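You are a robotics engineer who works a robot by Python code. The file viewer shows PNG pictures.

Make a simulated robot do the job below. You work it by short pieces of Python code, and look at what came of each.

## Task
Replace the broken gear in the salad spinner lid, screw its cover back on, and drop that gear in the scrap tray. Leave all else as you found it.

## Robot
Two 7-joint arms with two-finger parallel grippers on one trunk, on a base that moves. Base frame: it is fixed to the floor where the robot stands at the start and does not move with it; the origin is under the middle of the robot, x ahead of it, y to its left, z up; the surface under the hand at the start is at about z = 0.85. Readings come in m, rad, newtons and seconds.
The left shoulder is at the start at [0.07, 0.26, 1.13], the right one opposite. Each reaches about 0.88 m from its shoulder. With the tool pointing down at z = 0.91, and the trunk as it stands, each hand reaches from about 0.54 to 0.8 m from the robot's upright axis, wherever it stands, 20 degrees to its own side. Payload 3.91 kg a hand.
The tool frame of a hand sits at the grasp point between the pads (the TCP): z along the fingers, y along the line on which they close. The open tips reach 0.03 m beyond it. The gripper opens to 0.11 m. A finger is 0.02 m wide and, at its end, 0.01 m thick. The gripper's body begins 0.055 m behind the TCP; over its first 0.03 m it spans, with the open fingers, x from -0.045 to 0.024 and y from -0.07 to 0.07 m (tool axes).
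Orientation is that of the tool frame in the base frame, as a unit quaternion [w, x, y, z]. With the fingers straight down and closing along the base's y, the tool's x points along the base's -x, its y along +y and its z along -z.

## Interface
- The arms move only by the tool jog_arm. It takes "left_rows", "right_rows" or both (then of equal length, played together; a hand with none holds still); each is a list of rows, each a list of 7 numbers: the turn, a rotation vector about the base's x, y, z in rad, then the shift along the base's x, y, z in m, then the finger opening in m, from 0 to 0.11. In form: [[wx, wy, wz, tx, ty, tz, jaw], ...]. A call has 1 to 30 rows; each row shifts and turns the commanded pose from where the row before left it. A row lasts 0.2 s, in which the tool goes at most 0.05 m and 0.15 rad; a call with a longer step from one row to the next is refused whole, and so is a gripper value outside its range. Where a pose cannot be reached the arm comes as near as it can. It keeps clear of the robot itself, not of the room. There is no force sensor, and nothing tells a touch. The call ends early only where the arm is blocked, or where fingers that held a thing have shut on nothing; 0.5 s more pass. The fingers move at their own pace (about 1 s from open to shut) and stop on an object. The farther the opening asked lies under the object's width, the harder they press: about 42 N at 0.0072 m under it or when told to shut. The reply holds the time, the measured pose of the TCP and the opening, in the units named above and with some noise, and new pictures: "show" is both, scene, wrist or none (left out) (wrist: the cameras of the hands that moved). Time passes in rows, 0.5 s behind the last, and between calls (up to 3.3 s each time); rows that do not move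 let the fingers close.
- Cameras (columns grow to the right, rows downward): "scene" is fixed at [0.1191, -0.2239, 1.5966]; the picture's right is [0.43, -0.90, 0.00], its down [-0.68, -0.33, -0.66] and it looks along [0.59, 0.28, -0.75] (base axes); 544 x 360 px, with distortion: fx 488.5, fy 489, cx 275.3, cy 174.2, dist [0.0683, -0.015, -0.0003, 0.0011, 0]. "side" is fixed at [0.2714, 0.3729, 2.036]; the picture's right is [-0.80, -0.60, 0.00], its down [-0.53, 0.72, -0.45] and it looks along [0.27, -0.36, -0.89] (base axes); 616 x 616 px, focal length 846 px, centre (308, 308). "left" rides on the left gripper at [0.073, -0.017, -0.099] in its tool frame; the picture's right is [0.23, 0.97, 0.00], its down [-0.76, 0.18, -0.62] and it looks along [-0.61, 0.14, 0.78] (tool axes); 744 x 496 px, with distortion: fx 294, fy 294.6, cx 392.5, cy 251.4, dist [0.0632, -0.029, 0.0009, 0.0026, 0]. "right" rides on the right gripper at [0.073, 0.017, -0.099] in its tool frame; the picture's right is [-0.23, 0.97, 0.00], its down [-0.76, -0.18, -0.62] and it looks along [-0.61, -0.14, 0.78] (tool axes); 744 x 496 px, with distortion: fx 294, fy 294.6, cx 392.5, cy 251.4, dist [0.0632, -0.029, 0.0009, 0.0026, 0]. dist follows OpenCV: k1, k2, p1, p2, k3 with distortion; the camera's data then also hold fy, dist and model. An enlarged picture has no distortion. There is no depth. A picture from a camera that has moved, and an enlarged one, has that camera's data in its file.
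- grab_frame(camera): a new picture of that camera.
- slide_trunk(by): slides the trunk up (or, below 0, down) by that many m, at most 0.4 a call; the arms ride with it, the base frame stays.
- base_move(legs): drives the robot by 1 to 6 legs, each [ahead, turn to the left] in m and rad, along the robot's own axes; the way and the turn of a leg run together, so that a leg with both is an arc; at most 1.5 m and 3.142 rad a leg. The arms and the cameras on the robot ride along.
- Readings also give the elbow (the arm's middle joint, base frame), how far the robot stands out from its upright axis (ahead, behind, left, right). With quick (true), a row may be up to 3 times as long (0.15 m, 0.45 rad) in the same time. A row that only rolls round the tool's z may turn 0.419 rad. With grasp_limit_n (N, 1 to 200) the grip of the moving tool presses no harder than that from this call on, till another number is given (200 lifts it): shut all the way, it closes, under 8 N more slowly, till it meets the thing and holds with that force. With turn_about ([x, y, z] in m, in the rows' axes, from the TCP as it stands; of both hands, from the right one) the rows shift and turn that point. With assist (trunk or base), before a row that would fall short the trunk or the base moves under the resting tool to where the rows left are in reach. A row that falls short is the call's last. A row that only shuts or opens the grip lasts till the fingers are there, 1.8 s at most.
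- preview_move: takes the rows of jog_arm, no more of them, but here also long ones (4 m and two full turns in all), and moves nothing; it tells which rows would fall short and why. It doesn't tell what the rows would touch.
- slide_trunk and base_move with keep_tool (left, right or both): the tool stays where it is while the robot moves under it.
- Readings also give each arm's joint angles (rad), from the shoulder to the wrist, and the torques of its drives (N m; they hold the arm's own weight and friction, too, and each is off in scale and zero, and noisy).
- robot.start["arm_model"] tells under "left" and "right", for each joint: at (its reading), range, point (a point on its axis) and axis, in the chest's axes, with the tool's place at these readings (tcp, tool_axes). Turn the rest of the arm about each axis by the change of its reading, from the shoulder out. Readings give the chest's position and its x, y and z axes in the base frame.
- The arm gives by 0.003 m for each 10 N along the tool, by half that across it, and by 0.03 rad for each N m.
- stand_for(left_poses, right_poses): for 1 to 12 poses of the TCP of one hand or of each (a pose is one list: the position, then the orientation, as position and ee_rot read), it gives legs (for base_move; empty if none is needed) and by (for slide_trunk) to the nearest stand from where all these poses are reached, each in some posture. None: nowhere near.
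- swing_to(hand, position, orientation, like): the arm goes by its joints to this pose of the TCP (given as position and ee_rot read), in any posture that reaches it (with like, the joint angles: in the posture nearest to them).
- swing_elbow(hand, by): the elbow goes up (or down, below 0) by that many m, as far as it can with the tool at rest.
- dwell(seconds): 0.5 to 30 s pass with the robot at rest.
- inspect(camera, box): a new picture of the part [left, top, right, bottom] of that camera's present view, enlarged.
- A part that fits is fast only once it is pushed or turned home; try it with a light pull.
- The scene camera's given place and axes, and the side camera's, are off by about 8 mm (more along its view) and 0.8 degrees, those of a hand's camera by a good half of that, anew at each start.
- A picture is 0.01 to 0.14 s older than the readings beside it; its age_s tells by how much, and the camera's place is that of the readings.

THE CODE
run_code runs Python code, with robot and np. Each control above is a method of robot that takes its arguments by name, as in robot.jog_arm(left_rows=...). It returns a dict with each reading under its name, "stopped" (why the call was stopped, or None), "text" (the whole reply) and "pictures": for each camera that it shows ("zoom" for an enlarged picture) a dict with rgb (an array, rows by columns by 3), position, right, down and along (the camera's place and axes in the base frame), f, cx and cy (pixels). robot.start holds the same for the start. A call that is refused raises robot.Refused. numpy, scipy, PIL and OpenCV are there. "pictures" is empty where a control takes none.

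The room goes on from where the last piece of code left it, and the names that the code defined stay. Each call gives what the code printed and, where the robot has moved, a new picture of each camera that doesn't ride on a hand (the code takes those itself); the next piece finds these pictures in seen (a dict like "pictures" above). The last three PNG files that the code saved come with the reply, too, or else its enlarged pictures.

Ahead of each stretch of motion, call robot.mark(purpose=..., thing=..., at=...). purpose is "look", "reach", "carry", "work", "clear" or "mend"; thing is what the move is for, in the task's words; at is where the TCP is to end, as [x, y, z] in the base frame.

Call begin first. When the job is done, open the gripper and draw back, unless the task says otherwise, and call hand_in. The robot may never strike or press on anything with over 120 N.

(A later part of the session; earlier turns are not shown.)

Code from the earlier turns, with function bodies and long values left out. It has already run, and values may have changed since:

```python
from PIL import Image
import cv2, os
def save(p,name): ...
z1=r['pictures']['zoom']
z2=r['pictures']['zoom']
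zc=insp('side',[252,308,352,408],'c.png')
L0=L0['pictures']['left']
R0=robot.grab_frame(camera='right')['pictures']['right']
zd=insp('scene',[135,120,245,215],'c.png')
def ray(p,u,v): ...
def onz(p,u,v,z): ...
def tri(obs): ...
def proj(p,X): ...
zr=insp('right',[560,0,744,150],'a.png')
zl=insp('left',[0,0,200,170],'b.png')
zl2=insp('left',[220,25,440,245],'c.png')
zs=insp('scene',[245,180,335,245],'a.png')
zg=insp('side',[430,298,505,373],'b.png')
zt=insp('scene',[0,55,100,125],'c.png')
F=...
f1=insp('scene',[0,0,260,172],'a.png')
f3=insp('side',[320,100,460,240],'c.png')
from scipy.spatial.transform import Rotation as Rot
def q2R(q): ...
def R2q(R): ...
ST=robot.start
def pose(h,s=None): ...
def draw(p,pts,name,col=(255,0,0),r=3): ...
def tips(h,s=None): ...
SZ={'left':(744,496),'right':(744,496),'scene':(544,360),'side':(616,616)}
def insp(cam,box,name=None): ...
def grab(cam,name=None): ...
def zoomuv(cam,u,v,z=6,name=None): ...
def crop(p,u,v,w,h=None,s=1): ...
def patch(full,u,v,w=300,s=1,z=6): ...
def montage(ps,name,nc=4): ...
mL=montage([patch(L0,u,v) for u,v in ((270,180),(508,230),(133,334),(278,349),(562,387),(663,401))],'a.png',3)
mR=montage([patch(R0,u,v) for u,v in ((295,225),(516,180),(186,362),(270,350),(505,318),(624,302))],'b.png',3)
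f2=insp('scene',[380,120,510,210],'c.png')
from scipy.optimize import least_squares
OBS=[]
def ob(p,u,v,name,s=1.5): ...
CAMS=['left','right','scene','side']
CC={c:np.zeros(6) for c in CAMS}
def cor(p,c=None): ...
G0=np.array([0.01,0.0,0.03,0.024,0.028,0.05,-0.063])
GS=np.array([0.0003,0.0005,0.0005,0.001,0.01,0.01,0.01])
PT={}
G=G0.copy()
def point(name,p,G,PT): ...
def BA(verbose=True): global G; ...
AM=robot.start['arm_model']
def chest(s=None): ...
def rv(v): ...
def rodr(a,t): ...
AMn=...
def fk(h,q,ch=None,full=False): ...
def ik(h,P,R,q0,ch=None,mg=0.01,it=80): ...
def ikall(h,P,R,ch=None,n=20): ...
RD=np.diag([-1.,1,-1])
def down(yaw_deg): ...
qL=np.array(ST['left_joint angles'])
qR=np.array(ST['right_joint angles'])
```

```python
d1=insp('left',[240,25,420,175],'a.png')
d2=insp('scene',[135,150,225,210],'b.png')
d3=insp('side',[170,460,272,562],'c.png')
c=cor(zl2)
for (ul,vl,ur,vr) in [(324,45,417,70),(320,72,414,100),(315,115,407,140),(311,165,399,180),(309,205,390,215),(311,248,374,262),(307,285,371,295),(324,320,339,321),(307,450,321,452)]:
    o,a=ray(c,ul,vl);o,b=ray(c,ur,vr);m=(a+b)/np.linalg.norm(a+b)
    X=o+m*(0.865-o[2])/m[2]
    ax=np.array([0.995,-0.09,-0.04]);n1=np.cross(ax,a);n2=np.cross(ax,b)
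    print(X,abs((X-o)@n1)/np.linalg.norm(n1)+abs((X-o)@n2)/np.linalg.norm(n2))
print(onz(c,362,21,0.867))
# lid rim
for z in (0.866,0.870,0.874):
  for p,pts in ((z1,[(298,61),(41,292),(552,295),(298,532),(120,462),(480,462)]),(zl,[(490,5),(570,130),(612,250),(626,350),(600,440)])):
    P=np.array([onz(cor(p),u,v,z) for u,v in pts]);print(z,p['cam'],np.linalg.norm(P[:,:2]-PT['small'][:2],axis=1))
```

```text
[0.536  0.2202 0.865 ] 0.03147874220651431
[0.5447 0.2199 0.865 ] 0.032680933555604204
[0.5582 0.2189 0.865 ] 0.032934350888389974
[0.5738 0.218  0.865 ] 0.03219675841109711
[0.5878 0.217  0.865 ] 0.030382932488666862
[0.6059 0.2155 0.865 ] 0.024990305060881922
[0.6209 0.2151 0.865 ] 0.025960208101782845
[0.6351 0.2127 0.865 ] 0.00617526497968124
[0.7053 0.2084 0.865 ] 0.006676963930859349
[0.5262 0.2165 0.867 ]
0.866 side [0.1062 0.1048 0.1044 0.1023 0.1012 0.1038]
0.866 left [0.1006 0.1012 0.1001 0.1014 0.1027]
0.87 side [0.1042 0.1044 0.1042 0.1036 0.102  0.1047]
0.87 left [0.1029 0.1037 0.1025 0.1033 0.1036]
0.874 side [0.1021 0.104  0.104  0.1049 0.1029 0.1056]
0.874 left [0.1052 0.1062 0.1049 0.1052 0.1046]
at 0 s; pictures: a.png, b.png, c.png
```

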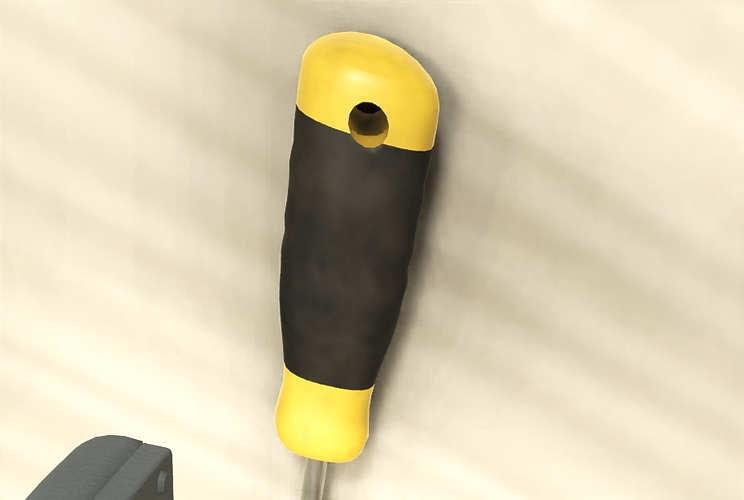

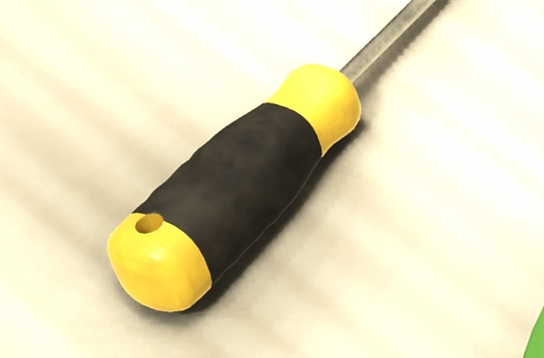

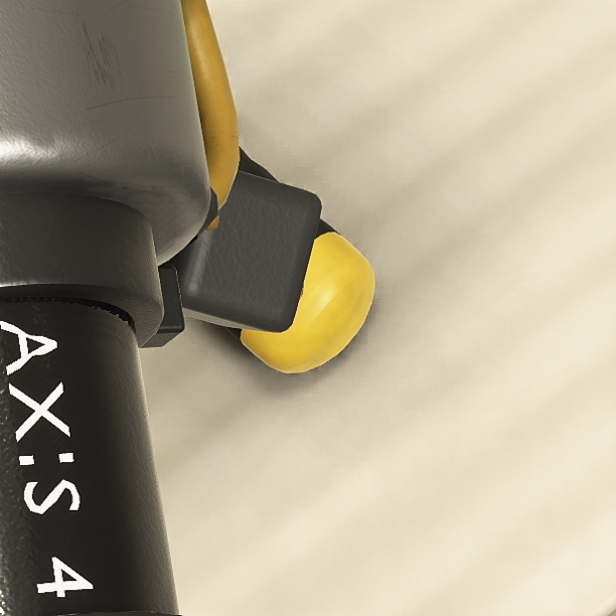

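```python
def frame(z,x):
    z=np.array(z,float);z/=np.linalg.norm(z);x=np.array(x,float);x=x-z*(x@z);x/=np.linalg.norm(x)
    return np.array([x,np.cross(z,x),z]).T
def az(d): return np.array([np.cos(np.radians(d)),np.sin(np.radians(d)),0])
Z=np.array([0,0,1.])
def logR(R): return Rot.from_matrix(R).as_rotvec()
def simpath(h,q,wps,n=8,pr=True):
    q=np.array(q,float);P,R=fk(h,q);out=[]
    for w in wps:
        P1,R1=np.array(w[0],float),w[1];r=logR(R1@R.T);em=0;tr=np.zeros(7)
        for t in np.linspace(0,1,n+1)[1:]:
            q1,e=ik(h,P+(P1-P)*t,rv(r*t)@R,q);tr+=abs(q1-q);q=q1;em=max(em,e)
        P,R=P1,R1;out.append((q,em,tr))
        if pr:print('  ',P1,np.round(q,2),'err',round(em,4),'elbow',fk(h,q,None,True)[2][3])
    return out
Pg=np.array([0.611,0.2146,0.884]);Rg=down(-184.4)
o=simpath('left',qL,[([0.59,0.25,1.02],down(-92)),(Pg+[0,0,0.08],Rg),(Pg,Rg),(Pg+[0,0,0.08],Rg)])
qg=o[-1][0]
for ph in (-30,-50,-70,-90):
  for Ph in ([0.58,0.05,1.08],[0.62,0.05,1.08]):
    print(ph)
    simpath('left',qg,[(Ph,frame(az(ph),-Z)),(np.array(Ph)-0.07*az(ph),frame(az(ph),-Z))])
    simpath('right',qR,[(np.array(Ph)+[0,0,0.13]+0.02*az(ph),frame(-Z,-az(ph))),(np.array(Ph)+[0,0,0.05]+0.02*az(ph),frame(-Z,-az(ph)))])
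```

```text
[0.59 0.25 1.02] [ 2.19  0.36 -2.26  1.47 -1.19  0.62  0.99] err 0.0 elbow [0.3754 0.3716 1.3253]
   [0.611  0.2146 0.964 ] [ 2.17  0.19 -2.53  1.45 -0.81  0.67 -0.41] err 0.0 elbow [0.3929 0.3159 1.3207]
   [0.611  0.2146 0.884 ] [ 2.02  0.2  -2.53  1.45 -0.75  0.54 -0.39] err 0.0 elbow [0.4171 0.3178 1.2712]
   [0.611  0.2146 0.964 ] [ 2.17  0.19 -2.53  1.45 -0.81  0.67 -0.41] err 0.0 elbow [0.393  0.3159 1.3207]
-30
   [0.58 0.05 1.08] [ 1.3   0.6  -1.52  2.21  0.37 -1.04  1.09] err 0.0 elbow [0.3878 0.449  1.0446]
   [0.5194 0.085  1.08  ] [ 1.11  0.66 -1.41  2.45  0.6  -1.13  0.72] err 0.0 elbow [0.3564 0.4678 0.9926]
   [0.5973 0.04   1.21  ] [ 2.37 -0.39 -2.56  0.69 -1.31  1.44  2.99] err 0.0461 elbow [ 0.3268 -0.0993  1.3584]
   [0.5973 0.04   1.13  ] [ 2.23 -0.39 -2.56  0.67 -1.3   1.38  2.99] err 0.0441 elbow [ 0.3556 -0.0993  1.321 ]
-30
   [0.62 0.05 1.08] [ 1.34  0.59 -1.49  2.08  0.22 -0.93  1.24] err 0.0 elbow [0.3916 0.447  1.0552]
   [0.5594 0.085  1.08  ] [ 1.26  0.71 -1.48  2.31  0.36 -1.03  1.07] err 0.0 elbow [0.3635 0.483  1.0392]
   [0.6373 0.04   1.21  ] [ 2.31 -0.39 -2.56  0.61 -1.29  1.39  2.99] err 0.0638 elbow [ 0.3398 -0.0993  1.3428]
   [0.6373 0.04   1.13  ] [ 2.18 -0.39 -2.56  0.59 -1.27  1.33  2.99] err 0.0609 elbow [ 0.3652 -0.0993  1.3057]
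-50
   [0.58 0.05 1.08] [ 1.32  0.73 -1.41  2.11  0.   -0.49  1.38] err 0.0 elbow [0.3627 0.4909 1.0585]
   [0.535  0.1036 1.08  ] [ 1.29  0.92 -1.41  2.29  0.02 -0.48  1.38] err 0.0 elbow [0.3138 0.5436 1.0636]
   [0.5929 0.0347 1.21  ] [ 2.33 -0.39 -2.56  0.62 -1.46  1.43  2.99] err 0.0837 elbow [ 0.3353 -0.0993  1.3484]
   [0.5929 0.0347 1.13  ] [ 2.18 -0.39 -2.56  0.57 -1.46  1.38  2.99] err 0.0822 elbow [ 0.3649 -0.0993  1.3063]
-50
   [0.62 0.05 1.08] [ 1.29  0.69 -1.33  1.97 -0.06 -0.39  1.37] err 0.0 elbow [0.3704 0.4776 1.0494]
   [0.575  0.1036 1.08  ] [ 1.25  0.87 -1.32  2.15 -0.05 -0.38  1.39] err 0.0 elbow [0.3247 0.5314 1.0542]
   [0.6329 0.0347 1.21  ] [ 2.27 -0.39 -2.56  0.52 -1.46  1.37  2.99] err 0.0908 elbow [ 0.3491 -0.0993  1.3304]
   [0.6329 0.0347 1.13  ] [ 2.13 -0.39 -2.56  0.47 -1.46  1.33  2.99] err 0.0885 elbow [ 0.3744 -0.0993  1.2892]
-70
   [0.58 0.05 1.08] [ 1.22  0.73 -1.18  1.91 -0.24  0.06  1.37] err 0.0 elbow [0.3566 0.4907 1.0362]
   [0.5561 0.1158 1.08  ] [ 1.18  0.91 -1.15  2.   -0.22  0.16  1.4 ] err 0.0 elbow [0.3091 0.5423 1.044 ]
   [0.5868 0.0312 1.21  ] [ 2.3  -0.33 -2.56  0.59 -1.46  1.43  2.99] err 0.1732 elbow [ 0.35   -0.1215  1.345 ]
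   [0.5868 0.0312 1.13  ] [ 2.12 -0.36 -2.56  0.47 -1.46  1.37  2.99] err 0.1725 elbow [ 0.3799 -0.1108  1.2897]
-70
   [0.62 0.05 1.08] [ 1.19  0.65 -1.08  1.75 -0.34  0.15  1.31] err 0.0 elbow [0.3696 0.4676 1.024 ]
   [0.5961 0.1158 1.08  ] [ 1.14  0.82 -1.04  1.85 -0.33  0.24  1.34] err 0.0 elbow [0.3278 0.5197 1.0285]
   [0.6268 0.0312 1.21  ] [ 2.22 -0.33 -2.56  0.46 -1.46  1.37  2.99] err 0.1709 elbow [ 0.3646 -0.1194  1.323 ]
   [0.6268 0.0312 1.13  ] [ 2.05 -0.37 -2.56  0.35 -1.46  1.31  2.99] err 0.1695 elbow [ 0.3889 -0.1075  1.2672]
-90
   [0.58 0.05 1.08] [ 1.14  0.58 -0.89  1.62 -0.66  0.54  1.18] err 0.0 elbow [0.3772 0.4475 1.0097]
   [0.58 0.12 1.08] [ 1.13  0.71 -0.86  1.61 -0.69  0.68  1.16] err 0.0 elbow [0.351  0.4896 1.0185]
   [0.58 0.03 1.21] [ 2.24 -0.26 -2.56  0.53 -1.46  1.43  2.99] err 0.2672 elbow [ 0.3675 -0.1441  1.3345]
   [0.58 0.03 1.13] [ 2.04 -0.3  -2.56  0.36 -1.46  1.37  2.99] err 0.2665 elbow [ 0.3987 -0.1307  1.2679]
-90
   [0.62 0.05 1.08] [ 1.15  0.46 -0.75  1.38 -0.91  0.58  0.99] err 0.0 elbow [0.3974 0.4082 1.0084]
   [0.62 0.12 1.08] [ 1.16  0.58 -0.73  1.36 -0.96  0.71  0.95] err 0.0 elbow [0.379  0.45   1.0186]
   [0.62 0.03 1.21] [ 2.16 -0.28 -2.56  0.38 -1.46  1.36  2.99] err 0.261 elbow [ 0.382  -0.138   1.3077]
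   [0.62 0.03 1.13] [ 1.95 -0.33 -2.56  0.19 -1.46  1.3   2.99] err 0.2598 elbow [ 0.4058 -0.1206  1.2376]
at 0 s; pictures: none, as the robot has not moved
```

```python
CMD={'left':[np.array([0.567,0.2807,1.058]),RD.copy(),0.11],'right':[np.array([0.5927,-0.2328,1.0886]),RD.copy(),0.11]}
HIST=[]
def mkrows(h,wps,v=0.04,w=0.145,n=None,blend=0,start=None):
    # wps: list of (P,R,jaw); straight segments, corners rounded by `blend` rows
    P,R,j=start or CMD[h];S=[(P,R,j)];T=[0]
    for wp in wps:
        P1=P if wp[0] is None else np.array(wp[0],float);R1=R if wp[1] is None else wp[1];j1=j if len(wp)<3 or wp[2] is None else wp[2]
        vv=wp[3] if len(wp)>3 else v
        T.append(T[-1]+max(np.linalg.norm(P1-P)/vv,np.linalg.norm(logR(R1@R.T))/w,1e-3));S.append((P1,R1,j1));P,R,j=P1,R1,j1
    N=max(int(np.ceil(T[-1]-1e-6)),n or 1);out=[]
    def at(t):
        t=min(max(t,0),T[-1]);i=min(np.searchsorted(T,t,side='right')-1,len(T)-2);s=(t-T[i])/(T[i+1]-T[i]);a,b=S[i],S[i+1]
        return a[0]+(b[0]-a[0])*s,rv(logR(b[1]@a[1].T)*s)@a[1],a[2]+(b[2]-a[2])*s
    prev=S[0]
    for t in np.linspace(0,T[-1],N+1)[1:]:
        cur=at(t);bb=min(blend,t,T[-1]-t)
        if bb>0:
            ss=[at(t+x) for x in np.linspace(-bb,bb,9)]
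            cur=(np.mean([s[0] for s in ss],0),rv(np.mean([logR(s[1]@cur[1].T) for s in ss],0))@cur[1],cur[2])
        out.append([*map(float,logR(cur[1]@prev[1].T)),*map(float,cur[0]-prev[0]),float(np.clip(cur[2],0,0.11))]);prev=cur
    return out
def status(h):
    P,R=pose(h);print(h,P,'dP(mm)',np.round((P-CMD[h][0])*1e3,1),'dR(mrad)',np.round(logR(R@CMD[h][1].T)*1e3,0),'gap',ST[h+'_finger_gap'],'\n   q',ST[h+'_joint angles'],'tau',ST[h+'_joint torques'],'chest z',ST['chest position'][2])
def play(left=None,right=None,quiet=False,**kw):
    global ST
    rows={h:r for h,r in (('left',left),('right',right)) if r}
    N=max(len(r) for r in rows.values())
    for h in rows: rows[h]=rows[h]+[[0,0,0,0,0,0,rows[h][-1][6]]]*(N-len(rows[h]))
    for i in range(0,N,30):
        r=robot.jog_arm(**{h+'_rows':rows[h][i:i+30] for h in rows},**kw);ST=r
        for h in rows:
            for x in rows[h][i:i+30]: CMD[h]=[CMD[h][0]+np.array(x[3:6]),rv(x[:3])@CMD[h][1],x[6]]
        r['cmd']={h:list(CMD[h]) for h in CMD};HIST.append(r)
        if r['stopped'] or 'short' in r['text']:
            print('STOPPED',r['stopped']);print(r['text']);break
    if not quiet:
        for h in rows:status(h)
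    return not r['stopped']
def go(h,wps,v=0.04,w=0.145,n=None,blend=0,**kw): return play(**{h:mkrows(h,wps,v,w,n,blend)},**kw)
def prev(h,wps):
    P,R,j=CMD[h];rows=[]
    for wp in wps:
        P1=np.array(wp[0],float);rows.append([*map(float,logR(wp[1]@R.T)),*map(float,P1-P),j]);P,R=P1,wp[1]
    r=robot.preview_move(**{h+'_rows':rows});print(r['text']);return r
ph=-70;Ph=np.array([0.59,0.02,1.08])
prev('left',[([0.59,0.25,1.02],down(-92)),(Pg+[0,0,0.07],Rg),(Pg,Rg),(Pg+[0,0,0.08],Rg),(Ph,frame(az(ph),-Z))])
prev('right',[(Ph+[0,0,0.13]+0.02*az(ph),frame(-Z,az(ph))),(Ph+[0,0,0.05]+0.02*az(ph),frame(-Z,az(ph)))])
simpath('right',qR,[(Ph+[0,0,0.13]+0.02*az(ph),frame(-Z,az(ph))),(Ph+[0,0,0.05]+0.02*az(ph),frame(-Z,az(ph)))])
robot.mark(purpose='reach',thing='screwdriver',at=Pg.tolist())
go('left',[([0.595,0.24,1.02],down(-92),0.09),(Pg+[0,0,0.065],Rg,0.07)],blend=3)
print(ST['text'])
L1=grab('left','a.png')
```

```text
every row is in reach
right hand would fall short: row 1, 2 (row 1: joint 3 at its end (1 is at the shoulder); short by 0.069 m and 0.506 rad; the last pose is in reach with the trunk moved by 0.05 m; with assist the robot looks for a place from which the rows are in reach)
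   [0.5968 0.0012 1.21  ] [ 2.42 -0.36 -2.56  0.8  -1.13  1.44  0.75] err 0.025 elbow [ 0.3194 -0.1103  1.3735]
   [0.5968 0.0012 1.13  ] [ 2.32 -0.33 -2.5   0.9  -1.03  1.26  0.88] err 0.0217 elbow [ 0.3446 -0.1201  1.3511]
left [0.6109 0.2141 0.9481] dP(mm) [-0.1 -0.5 -0.9] dR(mrad) [-2.  4. -5.] gap 0.0689 
   q [2.026, 0.288, -2.231, 1.386, -1.134, 0.525, -0.585] tau [31.48, -0.18, 5.96, -1.56, 0.15, -0.13, -0.1] chest z 1.1299
time: 5.3
left_position: [0.6109, 0.2141, 0.9481]
left_ee_rot: [0.001, 0.999, -0.041, -0.002]
left_finger_gap: 0.0689
left_joint angles: [2.026, 0.288, -2.231, 1.386, -1.134, 0.525, -0.585]
left_joint torques: [31.48, -0.18, 5.96, -1.56, 0.15, -0.13, -0.1]
left_elbow: [0.4088, 0.3447, 1.278]
right_position: [0.5936, -0.2322, 1.0884]
right_ee_rot: [-0.001, 0.0, 1.0, 0.0]
right_finger_gap: 0.1099
right_joint angles: [2.218, 0.302, -2.114, 1.286, -1.459, 0.675, 2.421]
right_joint torques: [15.25, -2.41, 7.36, -5.17, 0.01, -0.12, 0.05]
right_elbow: [0.3737, -0.3476, 1.3407]
left joints allow a turn about the tool's z of: [2.618, -3.665]
trunk travel left (down, up): [-0.64, 0.3]
robot x, y, heading: [0.0, 0.0, 0.004]
stands out: [0.713, 0.284, 0.426, 0.431]
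chest position: [-0.0006, 0.0006, 1.1299]
chest axes: [[1.0, 0.0, -0.0001], [0.0, 1.0, 0.0001], [0.0001, -0.0001, 1.0]]
at 5 s; pictures: scene, side, a.png
```

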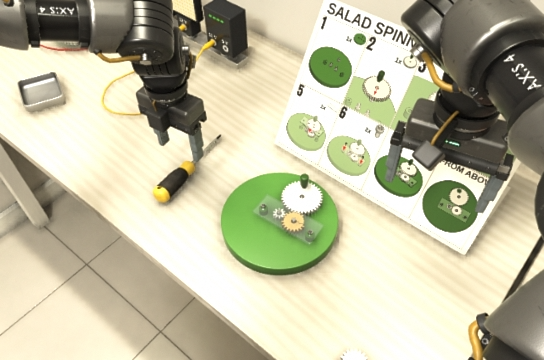

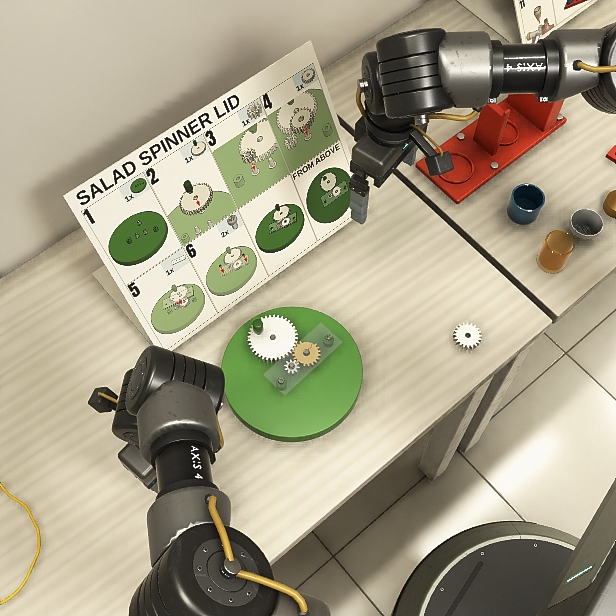

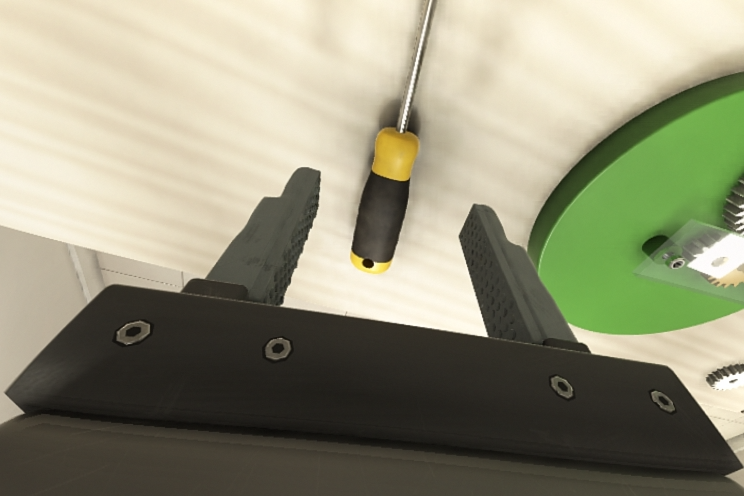

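```python
e1=insp('left',[270,110,510,290],'a.png')
m1=montage([patch(L1,u,v) for u,v in ((318,185),(468,220),(677,264),(730,377))],'b.png',4)
e2=zoomuv('scene',180,135,5,'c.png')
P,R=pose('left');print(R.T@(L1['position']-P),R.T@L1['along'],R.T@L1['right'],fk('left',ST['left_joint angles']))
R1=grab('right');P,R=pose('right');print(R.T@(R1['position']-P),R.T@R1['along'],R1['position'],fk('right',ST['right_joint angles']))
```

```text
[ 0.0728 -0.0169 -0.098 ] [-0.6064  0.1428  0.7822] [ 0.2287  0.9734 -0.0005] (array([0.6104, 0.2152, 0.9485]), array([[ 0.9966, -0.0818, -0.0038],
       [-0.0818, -0.9966, -0.002 ],
       [-0.0036,  0.0023, -1.    ]]))
[ 0.0743  0.0167 -0.0976] [-0.608  -0.1417  0.7812] [ 0.5195 -0.2155  1.1861] (array([ 0.5924, -0.2321,  1.0886]), array([[-1.    , -0.0002,  0.0006],
       [-0.0002,  1.    ,  0.0002],
       [-0.0006,  0.0002, -1.    ]]))
at 5 s; pictures: a.png, b.png, c.png
```

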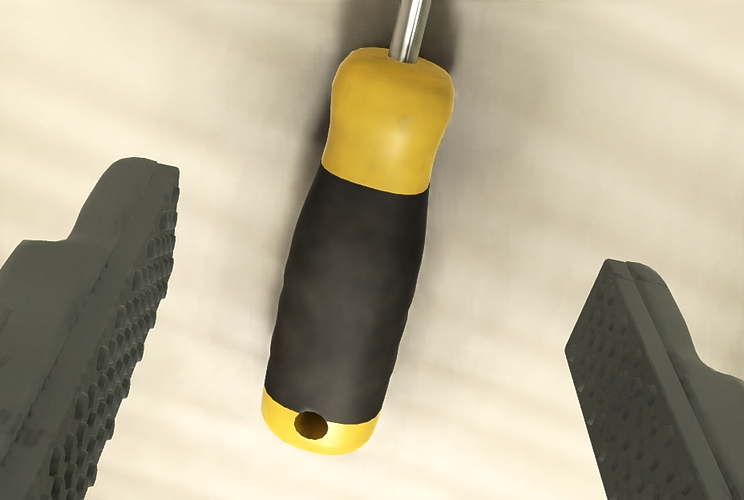

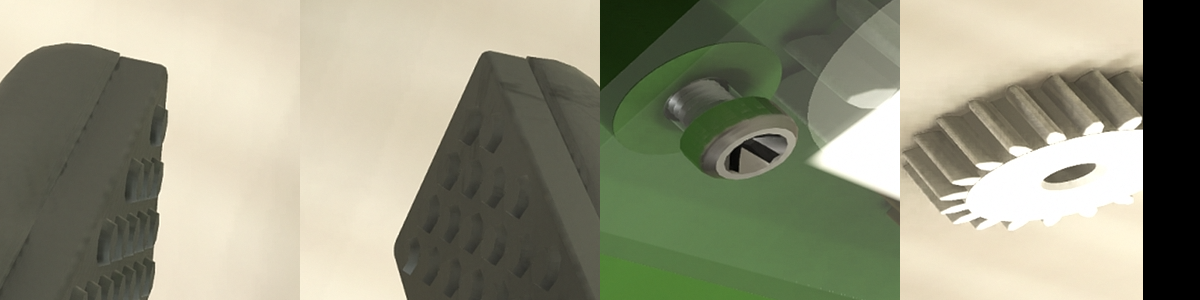

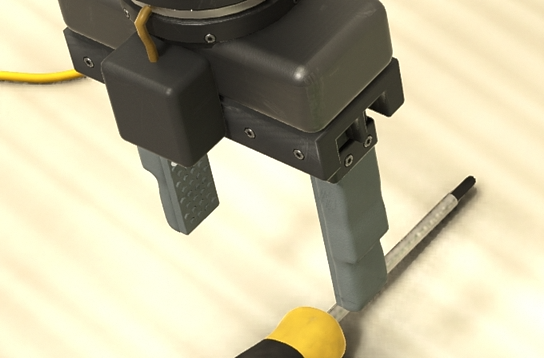

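```python
def mount(h):
    s=1 if h=='left' else -1;a=np.radians(13.17);t=np.radians(38.52)
    r=np.array([s*np.sin(a),np.cos(a),0]);e=np.array([-np.cos(a),s*np.sin(a),0])
    al=e*np.sin(t)+Z*np.cos(t);return np.array([0.073,-s*0.017,-0.0986]),np.array([r,np.cross(al,r),al]).T
def campose(p):
    o,Mm=mount(p['cam']);M=np.array([p['right'],p['down'],p['along']]).T;U,_,Vt=np.linalg.svd(M);R=U@Vt@Mm.T
    return p['position']-R@o,R
robot.start['tp']={'left':campose(L0),'right':campose(R0)}
for p in [o[0] for o in OBS]: p['st']['tp']=robot.start['tp'] if 'tp' in robot.start else {'left':campose(L0),'right':campose(R0)}
def tp(h,s=None):
    s=s or ST
    if 'tp' not in s:s['tp']={}
    if h not in s['tp']:
        assert s is ST
        s['tp'][h]=campose(grab(h))
    return s['tp'][h]
rpose=lambda h,s=None:(np.array((s or ST)[h+'_position'],float),q2R((s or ST)[h+'_ee_rot']))
pose=tp
def status(h):
    P,R=rpose(h);Pc,Rc=tp(h)
    print(h,'cam',Pc,'read-cmd',np.round((P-CMD[h][0])*1e3,1),np.round(logR(R@CMD[h][1].T)*1e3,0),'cam-cmd',np.round((Pc-CMD[h][0])*1e3,1),np.round(logR(Rc@CMD[h][1].T)*1e3,1),'gap',ST[h+'_finger_gap'],'\n   q',ST[h+'_joint angles'],'tau',ST[h+'_joint torques'],'chest z',ST['chest position'][2])
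status('left');status('right')
ob(m1[0],168,66,('fin','left',1,-1),3);ob(m1[1],484,50,('fin','left',1,1),3);ob(m1[1],392,248,('fin','left',-1,1),3)
ob(m1[2],756,154,'A',3);ob(m1[3],1072,176,'spare',4);ob(zg,311,301,'spare',2)
ob(e1,311,425,'hole',2.5)
BA()
c=cor(e1);c0=cor(zl2)
def line_from(planes):
    ns=[];bs=[]
    for p,a,b in planes:
        o,d1=ray(p,*a);o,d2=ray(p,*b);n=np.cross(d1,d2);n/=np.linalg.norm(n);ns.append(n);bs.append(n@o)
    ns=np.array(ns);d=np.linalg.svd(ns)[2][-1]
    X=np.linalg.lstsq(np.vstack([ns,d]),np.r_[bs,0],rcond=None)[0];return X,d
X,d=line_from([(c,(405,50),(417,2)),(c0,(331.5,320),(311,468)),(cor(e2),(340,311),(470,181))])
for x in(0.53,0.611,0.63,0.73):print(X+d*(x-X[0])/d[0])
print('neck',tri([(c,403,56),(cor(e2),322,326)]),onz(c,403,56,0.863),onz(c,376,176,0.864))
```

```text
left cam [0.6106 0.2139 0.9476] read-cmd [-0.1 -0.5 -0.9] [-2.  4. -5.] cam-cmd [-0.4 -0.7 -1.4] [-2.4  4.4 -4.3] gap 0.0689 
   q [2.026, 0.288, -2.231, 1.386, -1.134, 0.525, -0.585] tau [31.48, -0.18, 5.96, -1.56, 0.15, -0.13, -0.1] chest z 1.1299
right cam [ 0.5925 -0.2325  1.0875] read-cmd [ 0.9  0.6 -0.2] [0. 2. 0.] cam-cmd [-0.2  0.3 -1.1] [0.2 0.  0.2] gap 0.1099 
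   q [2.218, 0.302, -2.114, 1.286, -1.459, 0.675, 2.421] tau [15.25, -2.41, 7.36, -5.17, 0.01, -0.12, 0.05] chest z 1.1299
left [-0.0074 -0.0072  0.0004 -0.0003 -0.0012  0.008 ] [0.0028 0.0011 0.0009 0.0002 0.0005 0.0007]
right [-0.0015 -0.003  -0.005  -0.0027  0.0017 -0.0029] [0.0027 0.0017 0.001  0.0002 0.0005 0.0007]
scene [-0.0134 -0.0143  0.0037  0.006   0.0025  0.0114] [0.004  0.0044 0.0038 0.0037 0.0031 0.0027]
side [ 0.0005 -0.0005  0.0058 -0.0011  0.0004  0.0069] [0.0045 0.004  0.0021 0.0048 0.0053 0.0031]
G [ 0.0098  0.0008  0.0299  0.0239  0.0251  0.0458 -0.0643]
A [0.579  0.0272 0.8924] [0.0003 0.0003 0.0007]
B [ 0.564  -0.0693  0.8917] [0.0004 0.0004 0.0009]
small [ 0.5824 -0.0027  0.887 ] [0.0004 0.0003 0.0008]
tan [ 0.5779 -0.0327  0.887 ] [0.0004 0.0003 0.0008]
big [ 0.6335 -0.0235  0.8838] [0.0005 0.0004 0.0009]
tip [0.7296 0.2055 0.8546] [0.0025 0.0011 0.0031]
hole [0.5406 0.2232 0.8814] [0.0006 0.0005 0.0012]
spare [ 0.4031 -0.2104  0.8592] [0.0009 0.0012 0.0015]
rms 0.38676816096233824
[0.53   0.2214 0.8669]
[0.611  0.2145 0.8627]
[0.63   0.2129 0.8617]
[0.73   0.2043 0.8565]
neck (array([0.6272, 0.2137, 0.8613]), [0.0009, 0.0009]) [0.6283 0.213  0.863 ] [0.6018 0.2149 0.864 ]
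at 5 s; pictures: none, as the robot has not moved
```

```python
Pg=np.array([0.611,0.215,0.884]);Rg=down(-184.6)
ph=-90;tau=np.radians(30)
zL=az(ph)*np.cos(tau)-Z*np.sin(tau);xL=-Z*np.cos(tau)-az(ph)*np.sin(tau)
RhL=frame(zL,xL);Ph=np.array([0.58,0.06,1.06])
RhR=frame(xL,[-1,0,0])
prev('left',[(Pg,Rg),(Pg+[0,0,0.07],Rg),(Ph,RhL)])
prev('right',[(Ph+0.02*zL-0.135*xL,RhR),(Ph+0.02*zL-0.045*xL,RhR),([0.579,0.027,1.09],down(-20)),([0.579,0.027,1.05],down(-20)),([0.579,0.027,1.05],down(130)),([0.579,0.027,1.05],down(280))])
robot.mark(purpose='reach',thing='screwdriver',at=Pg.tolist())
rows=mkrows('left',[(Pg+[0,0,0.015],Rg,0.05),(Pg,Rg,0.05,0.015)],v=0.03)+[[0]*6+[0.0]]
play(left=rows)
L2=grab('left','a.png')
```

```text
every row is in reach
every row is in reach
left cam [0.6118 0.2145 0.8804] read-cmd [ 0.8 -0.7 -2.1] [0. 0. 2.] cam-cmd [ 0.8 -0.5 -3.6] [ 2.3 -0.4  0.8] gap 0.0265 
   q [1.881, 0.305, -2.183, 1.37, -1.119, 0.389, -0.59] tau [31.6, -0.73, 6.3, -1.2, 0.01, -0.13, -0.19] chest z 1.1299
at 7 s; pictures: scene, side, a.png
```

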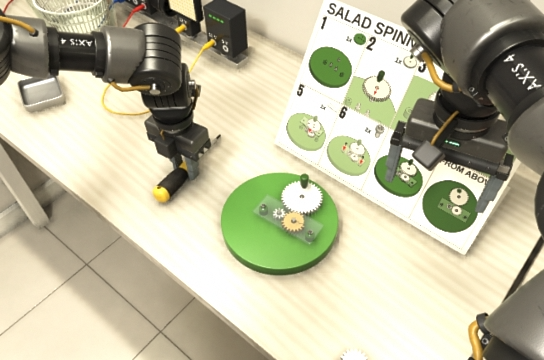

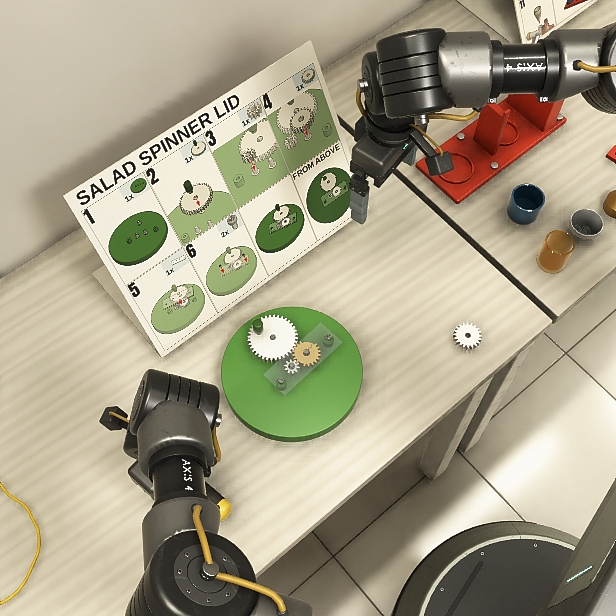

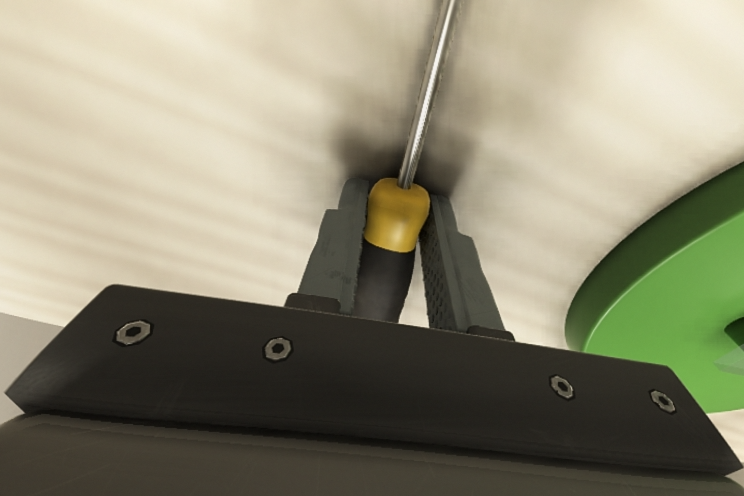

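```python
GRASP0=tp('left')
robot.mark(purpose='carry',thing='screwdriver',at=Ph.tolist())
rl=mkrows('left',[(Pg+[0,0,0.07],Rg,0,0.025),(Ph,RhL,0)],blend=1.5)
rr=mkrows('right',[(Ph+0.011*zL-0.14*xL,RhR,0.06)],n=len(rl))
play(left=rl,right=rr)
L3=grab('left','a.png');R3=grab('right','b.png')
```

```text
STOPPED stopped in row 9 (left hand): the held thing left the tool; the commanded pose is now the measured one
time: 9.1
left_position: [0.5986, 0.1527, 0.997]
left_ee_rot: [0.159, 0.942, 0.249, -0.16]
left_finger_gap: 0.0001
left_joint angles: [1.958, 0.312, -2.037, 1.183, -1.194, 0.899, -0.094]
left_joint torques: [32.04, -0.39, 6.4, -1.33, 0.45, 0.38, -0.17]
left_elbow: [0.4157, 0.3488, 1.257]
right_position: [0.5879, -0.1245, 1.1314]
right_ee_rot: [-0.001, 0.001, 0.991, 0.131]
right_finger_gap: 0.0822
right_joint angles: [2.267, 0.246, -2.047, 1.292, -1.211, 0.859, 2.693]
right_joint torques: [14.15, 0.38, 8.25, -4.67, 0.62, -0.08, 0.11]
right_elbow: [0.3671, -0.324, 1.3589]
left joints allow a turn about the tool's z of: [3.316, -3.142]
right joints allow a turn about the tool's z of: [0.349, -6.109]
trunk travel left (down, up): [-0.639, 0.301]
robot x, y, heading: [0.0, 0.0, 0.004]
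stands out: [0.702, 0.284, 0.433, 0.407]
chest position: [-0.0007, 0.0009, 1.1297]
chest axes: [[1.0, 0.0, 0.0], [0.0, 1.0, -0.0002], [0.0, 0.0002, 1.0]]
stopped in row 9 (left hand): the held thing left the tool; the commanded pose is now the measured one
left cam [0.5972 0.1523 0.9948] read-cmd [ 18.6  92.7 -63. ] [ 477. -516. -897.] cam-cmd [ 17.2  92.3 -65.2] [ 473.  -515.  -898.9] gap 0.0001 
   q [1.958, 0.312, -2.037, 1.183, -1.194, 0.899, -0.094] tau [32.04, -0.39, 6.4, -1.33, 0.45, 0.38, -0.17] chest z 1.1297
right cam [ 0.5867 -0.1256  1.1314] read-cmd [   7.9 -105.   -44.3] [-261.    2.   -1.] cam-cmd [   6.7 -106.   -44.4] [-260.4    0.3   -0.1] gap 0.0822 
   q [2.267, 0.246, -2.047, 1.292, -1.211, 0.859, 2.693] tau [14.15, 0.38, 8.25, -4.67, 0.62, -0.08, 0.11] chest z 1.1297
at 9 s; pictures: scene, side, a.png, b.png
```

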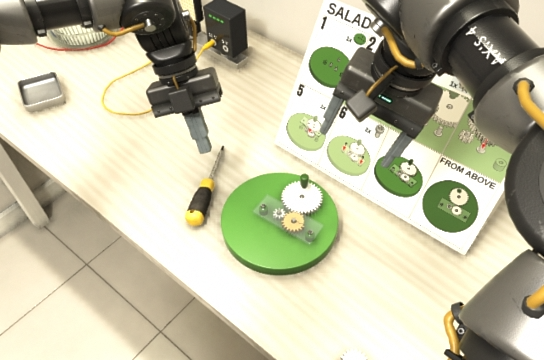

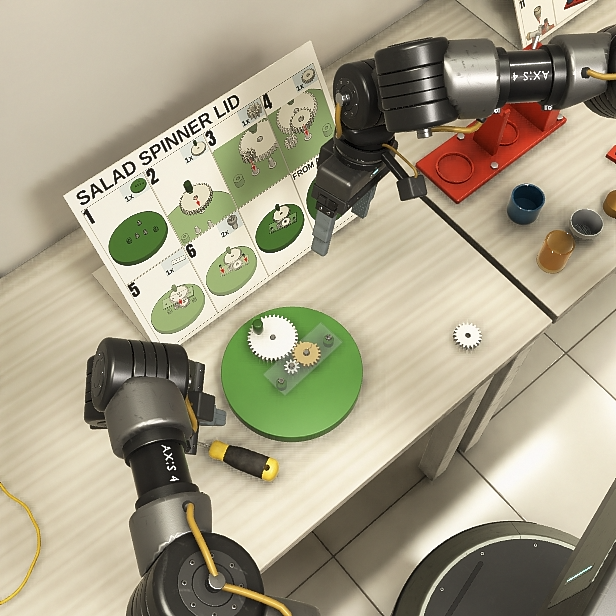

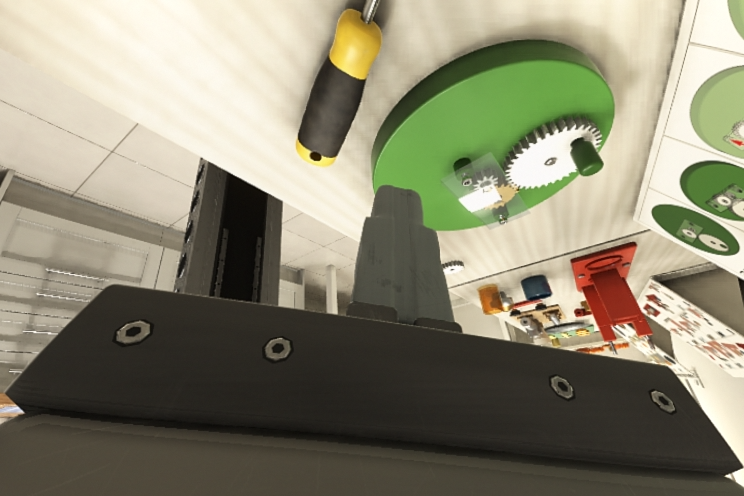

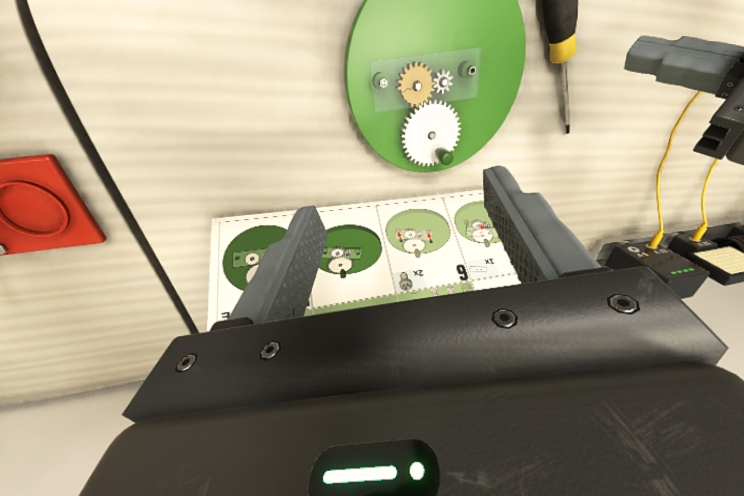

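```python
def resync(hs=('left','right')):
    for h in hs:
        P,R=rpose(h);CMD[h]=[P,tp(h)[1],ST[h+'_finger_gap']]
resync()
g1=insp('side',[185,400,295,510],'a.png')
g2=insp('scene',[150,140,280,230],'b.png')
g3=insp('right',[355,0,605,170],'c.png')
```

```text
at 9 s; pictures: a.png, b.png, c.png
```

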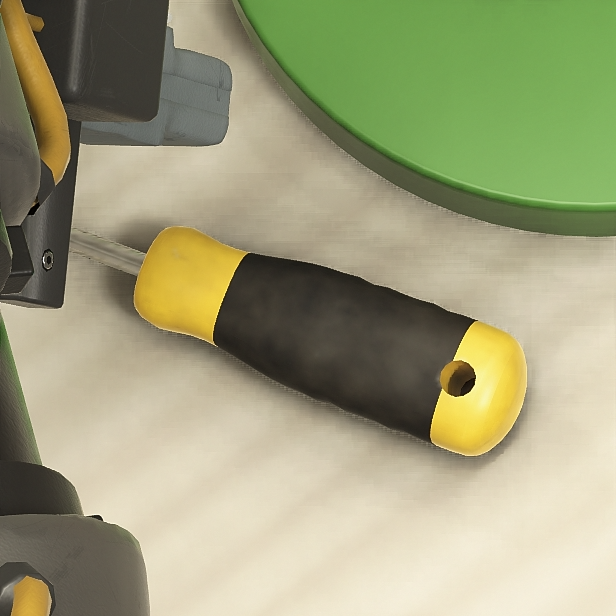

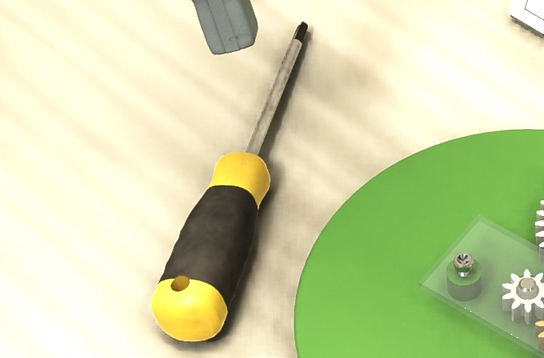

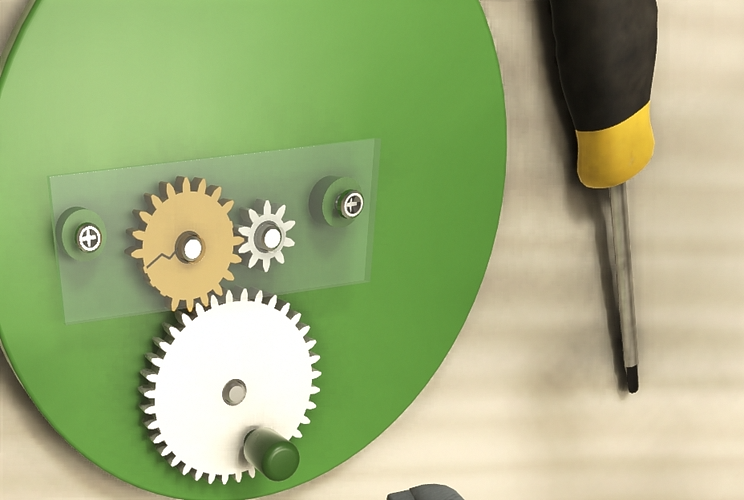

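```python
def look(cam,X,w=300,s=1,z=6):
    full=grab(cam);u=proj(cor(full),X);return patch(full,u[0],u[1],w,s,z)
nm=['A','B','small','tan','big']
m2=montage([look('right',PT[n],240,2) for n in nm]+[look('left',PT[n],240,2) for n in nm[:2]+['spare','tan','big']],'a.png',5)
m3=montage([look('side',PT[n],240,3) for n in nm]+[look('scene',PT[n],240,3) for n in nm],'b.png',5)
g4=insp('left',[240,0,480,175],'c.png')
```

```text
at 9 s; pictures: a.png, b.png, c.png
```

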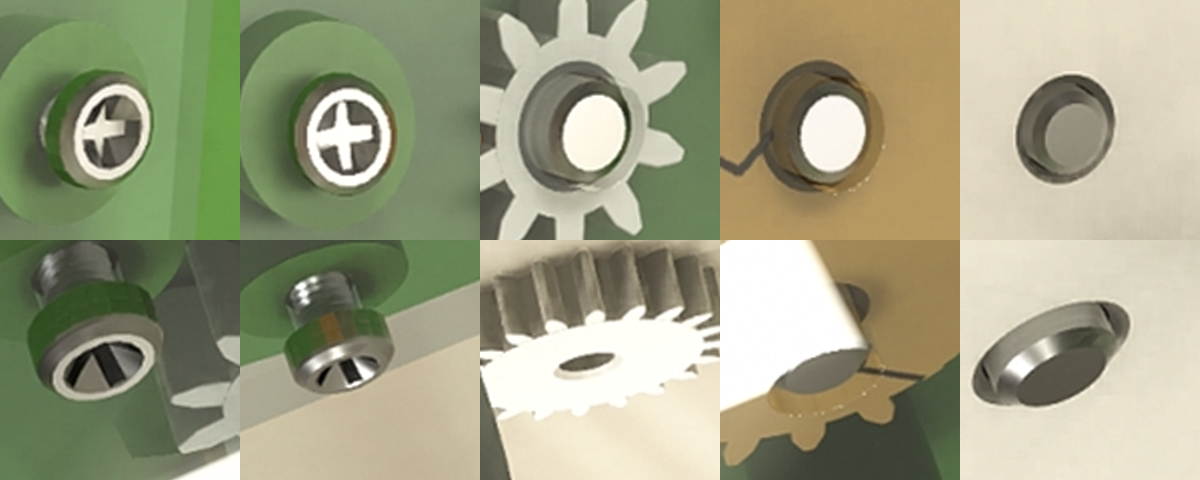

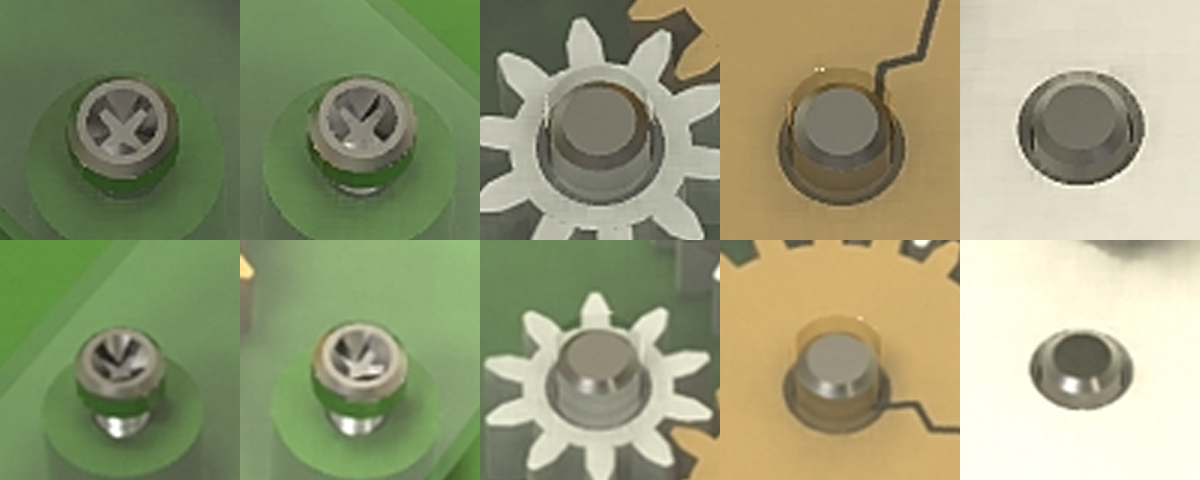

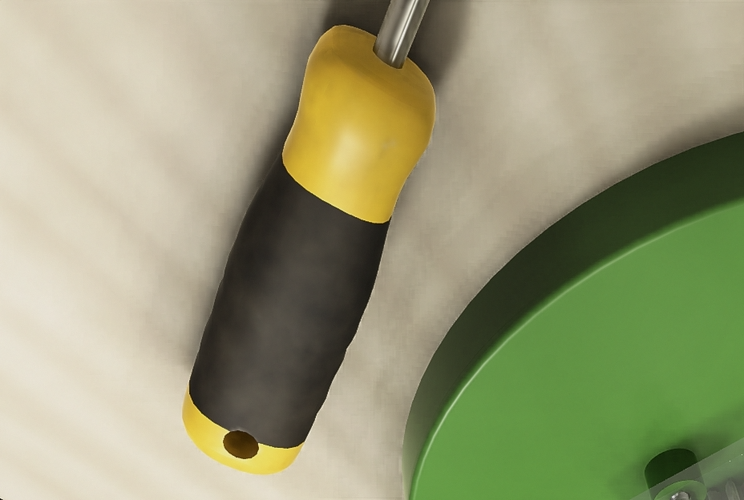

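```python
for p,(u,v),n in zip(m2,[(112,130),(350,134),(594,133),(833,134),(1072,134),(104,367),(347,372),(589,365),(823,370),(1062,374)],nm+['A','B','spare','tan','big']):ob(p,u,v,n,4)
for p,(u,v),n in zip(m3,[(123,120),(362,120),(599,121),(840,121),(1081,117),(121,359),(359,355),(599,352),(836,356),(1081,355)],nm+nm):ob(p,u,v,n,2.5)
ob(g1,458,378,'hole2',2);ob(g2,180,283,'hole2',2);ob(g4,240,444,'hole2',2)
ob(g2,304,24,'tip2',2);ob(g3,633,391,'tip2',2)
BA()
X,d=line_from([(cor(g1),(72,241),(140,263)),(cor(g2),(254,150),(302,30)),(cor(g3),(618,190),(632,380)),(cor(g4),(391,56),(409,2))])
d*=np.sign(d[0]);print(d,np.degrees(np.arctan2(d[1],d[0])))
def online(X,d,p,u,v):
    o,r=ray(p,u,v);t=np.linalg.lstsq(np.array([d,-r]).T,o-X,rcond=None)[0];return t[0],np.linalg.norm(X+d*t[0]-o-r*t[1])
t0=online(X,d,cor(g1),522,400)[0];Xb=X+d*t0;print('butt',Xb,'hole',(PT['hole2']-Xb)@d,'tip',(PT['tip2']-Xb)@d)
for uv in [(505,333),(474,320),(440,306),(400,292),(360,279),(320,267),(280,258),(248,252),(220,241),(190,228),(455,452),(430,441),(390,427),(350,412),(310,396),(270,377),(240,359),(214,344),(185,335),(160,327)]:
    print(uv,np.round(online(Xb,d,cor(g1),*uv),4))
for s in (0.04,0.05,0.06):
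    Q=Xb+d*s;print(Q,np.linalg.norm((Q-PT['small'])[:2]))
```

```text
left [-0.0003 -0.0063  0.0018 -0.0005 -0.0008  0.0092] [0.0017 0.0009 0.0007 0.0001 0.0004 0.0005]
right [ 0.0066 -0.0056 -0.0049 -0.0023  0.0023 -0.0017] [0.0013 0.0011 0.0009 0.0002 0.0004 0.0005]
scene [-0.0203 -0.0148  0.0046  0.0063 -0.0016  0.0117] [0.0027 0.0033 0.0028 0.0028 0.0022 0.0019]
side [-0.0041  0.0053  0.0046 -0.0076 -0.0045  0.0076] [0.0034 0.0032 0.0015 0.0038 0.0041 0.0021]
G [ 0.0098  0.0006  0.0306  0.0232  0.025   0.0456 -0.0634]
A [0.5781 0.027  0.8909] [0.0002 0.0003 0.0005]
B [ 0.5631 -0.0696  0.8906] [0.0003 0.0003 0.0006]
small [ 0.5816 -0.0028  0.8858] [0.0003 0.0003 0.0006]
tan [ 0.577  -0.0328  0.8857] [0.0002 0.0003 0.0005]
big [ 0.6326 -0.0238  0.8825] [0.0003 0.0003 0.0006]
tip [0.7289 0.2053 0.8515] [0.0023 0.0011 0.0029]
hole [0.54   0.2232 0.879 ] [0.0006 0.0005 0.0011]
spare [ 0.4019 -0.2119  0.856 ] [0.0007 0.0009 0.001 ]
hole2 [0.5191 0.1394 0.8795] [0.0005 0.0004 0.0008]
tip2 [0.7015 0.1835 0.8539] [0.0023 0.0028 0.0037]
rms 0.5629801029770825
  big left A [-7.0635  2.4512]
[ 0.9512  0.2821 -0.125 ] 16.521241039742065
butt [0.5055 0.129  0.8731] hole 0.015056294275099373 tip 0.20425519496829145
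(505, 333) [0.0093 0.0102]
(474, 320) [0.018 0.011]
(440, 306) [0.0275 0.0118]
(400, 292) [0.0386 0.0121]
(360, 279) [0.0496 0.0122]
(320, 267) [0.0606 0.0121]
(280, 258) [0.0714 0.0112]
(248, 252) [0.08   0.0103]
(220, 241) [0.088  0.0108]
(190, 228) [0.0967 0.0116]
(455, 452) [0.0124 0.0213]
(430, 441) [0.0194 0.0206]
(390, 427) [0.0303 0.0204]
(350, 412) [0.0414 0.0199]
(310, 396) [0.0527 0.0191]
(270, 377) [0.0642 0.0177]
(240, 359) [0.0732 0.0157]
(214, 344) [0.081  0.0142]
(185, 335) [0.0891 0.0142]
(160, 327) [0.0961 0.0142]
[0.5435 0.1403 0.8681] 0.1480074139953708
[0.553  0.1431 0.8668] 0.14861603349627478
[0.5625 0.1459 0.8656] 0.14988038502375117
at 9 s; pictures: none, as the robot has not moved
```

```python
a=onz(cor(g1),452,380.5,0.8635);b=onz(cor(g1),231,298,0.8603);d=(b-a)/np.linalg.norm(b-a)
print(a,b,np.degrees(np.arctan2(d[1],d[0])),onz(cor(g4),246,417,0.8635),onz(cor(g4),337,189,0.8603),a+d*0.187)
Xb=a-d*0.0187;hd=np.degrees(np.arctan2(d[1],d[0]))
Pg2=Xb+d*0.05;Pg2[2]=0.883;Rg2=down(-180+hd);print(Pg2)
def play(left=None,right=None,quiet=False,**kw):
    global ST
    rows={h:r for h,r in (('left',left),('right',right)) if r}
    N=max(len(r) for r in rows.values())
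    for h in rows: rows[h]=rows[h]+[[0,0,0,0,0,0,rows[h][-1][6]]]*(N-len(rows[h]))
    ok=True
    for i in range(0,N,30):
        r=robot.jog_arm(**{h+'_rows':rows[h][i:i+30] for h in rows},**kw);ST=r
        for h in rows:
            for x in rows[h][i:i+30]: CMD[h]=[CMD[h][0]+np.array(x[3:6]),rv(x[:3])@CMD[h][1],x[6]]
        r['cmd']={h:list(CMD[h]) for h in CMD};HIST.append(r)
        if r['stopped'] or 'short' in r['text']:
            print('STOPPED',r['stopped']);print(r['text']);ok=False;break
    if not quiet or not ok:
        for h in rows:status(h)
    if not ok: raise RuntimeError('stopped')
robot.mark(purpose='mend',thing='screwdriver',at=Pg2.tolist())
go('left',[(Pg2+[0,0,0.055],Rg2,0.05),(Pg2+[0,0,0.035],Rg2,0.05)],v=0.02,blend=0.7)
L4=insp('left',[210,80,590,340],'a.png')
P,R=tp('left');draw(cor(L4),[P+R@np.array([x,y,P[2]-0.862]) for x in(-.01,.01) for y in(-.025,0,.025)],'a.png')
```

```text
[0.523  0.1375 0.8635] [0.5821 0.1531 0.8603] 14.774001498229502 [0.5148 0.1346 0.8635] [0.5784 0.1511 0.8603] [0.7036 0.1852 0.8537]
[0.5533 0.1455 0.883 ]
left cam [0.5509 0.1472 0.9165] read-cmd [-1.6  2.1 -1.7] [-2. -2. -1.] cam-cmd [-2.4  1.7 -1.5] [-2.2 -2.2  2.5] gap 0.0502 
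   q [1.95, 0.279, -2.047, 1.641, -1.175, 0.335, 0.031] tau [28.94, 0.7, 7.26, -0.28, 0.17, -0.11, -0.17] chest z 1.1297
at 11 s; pictures: scene, side, a.png
```

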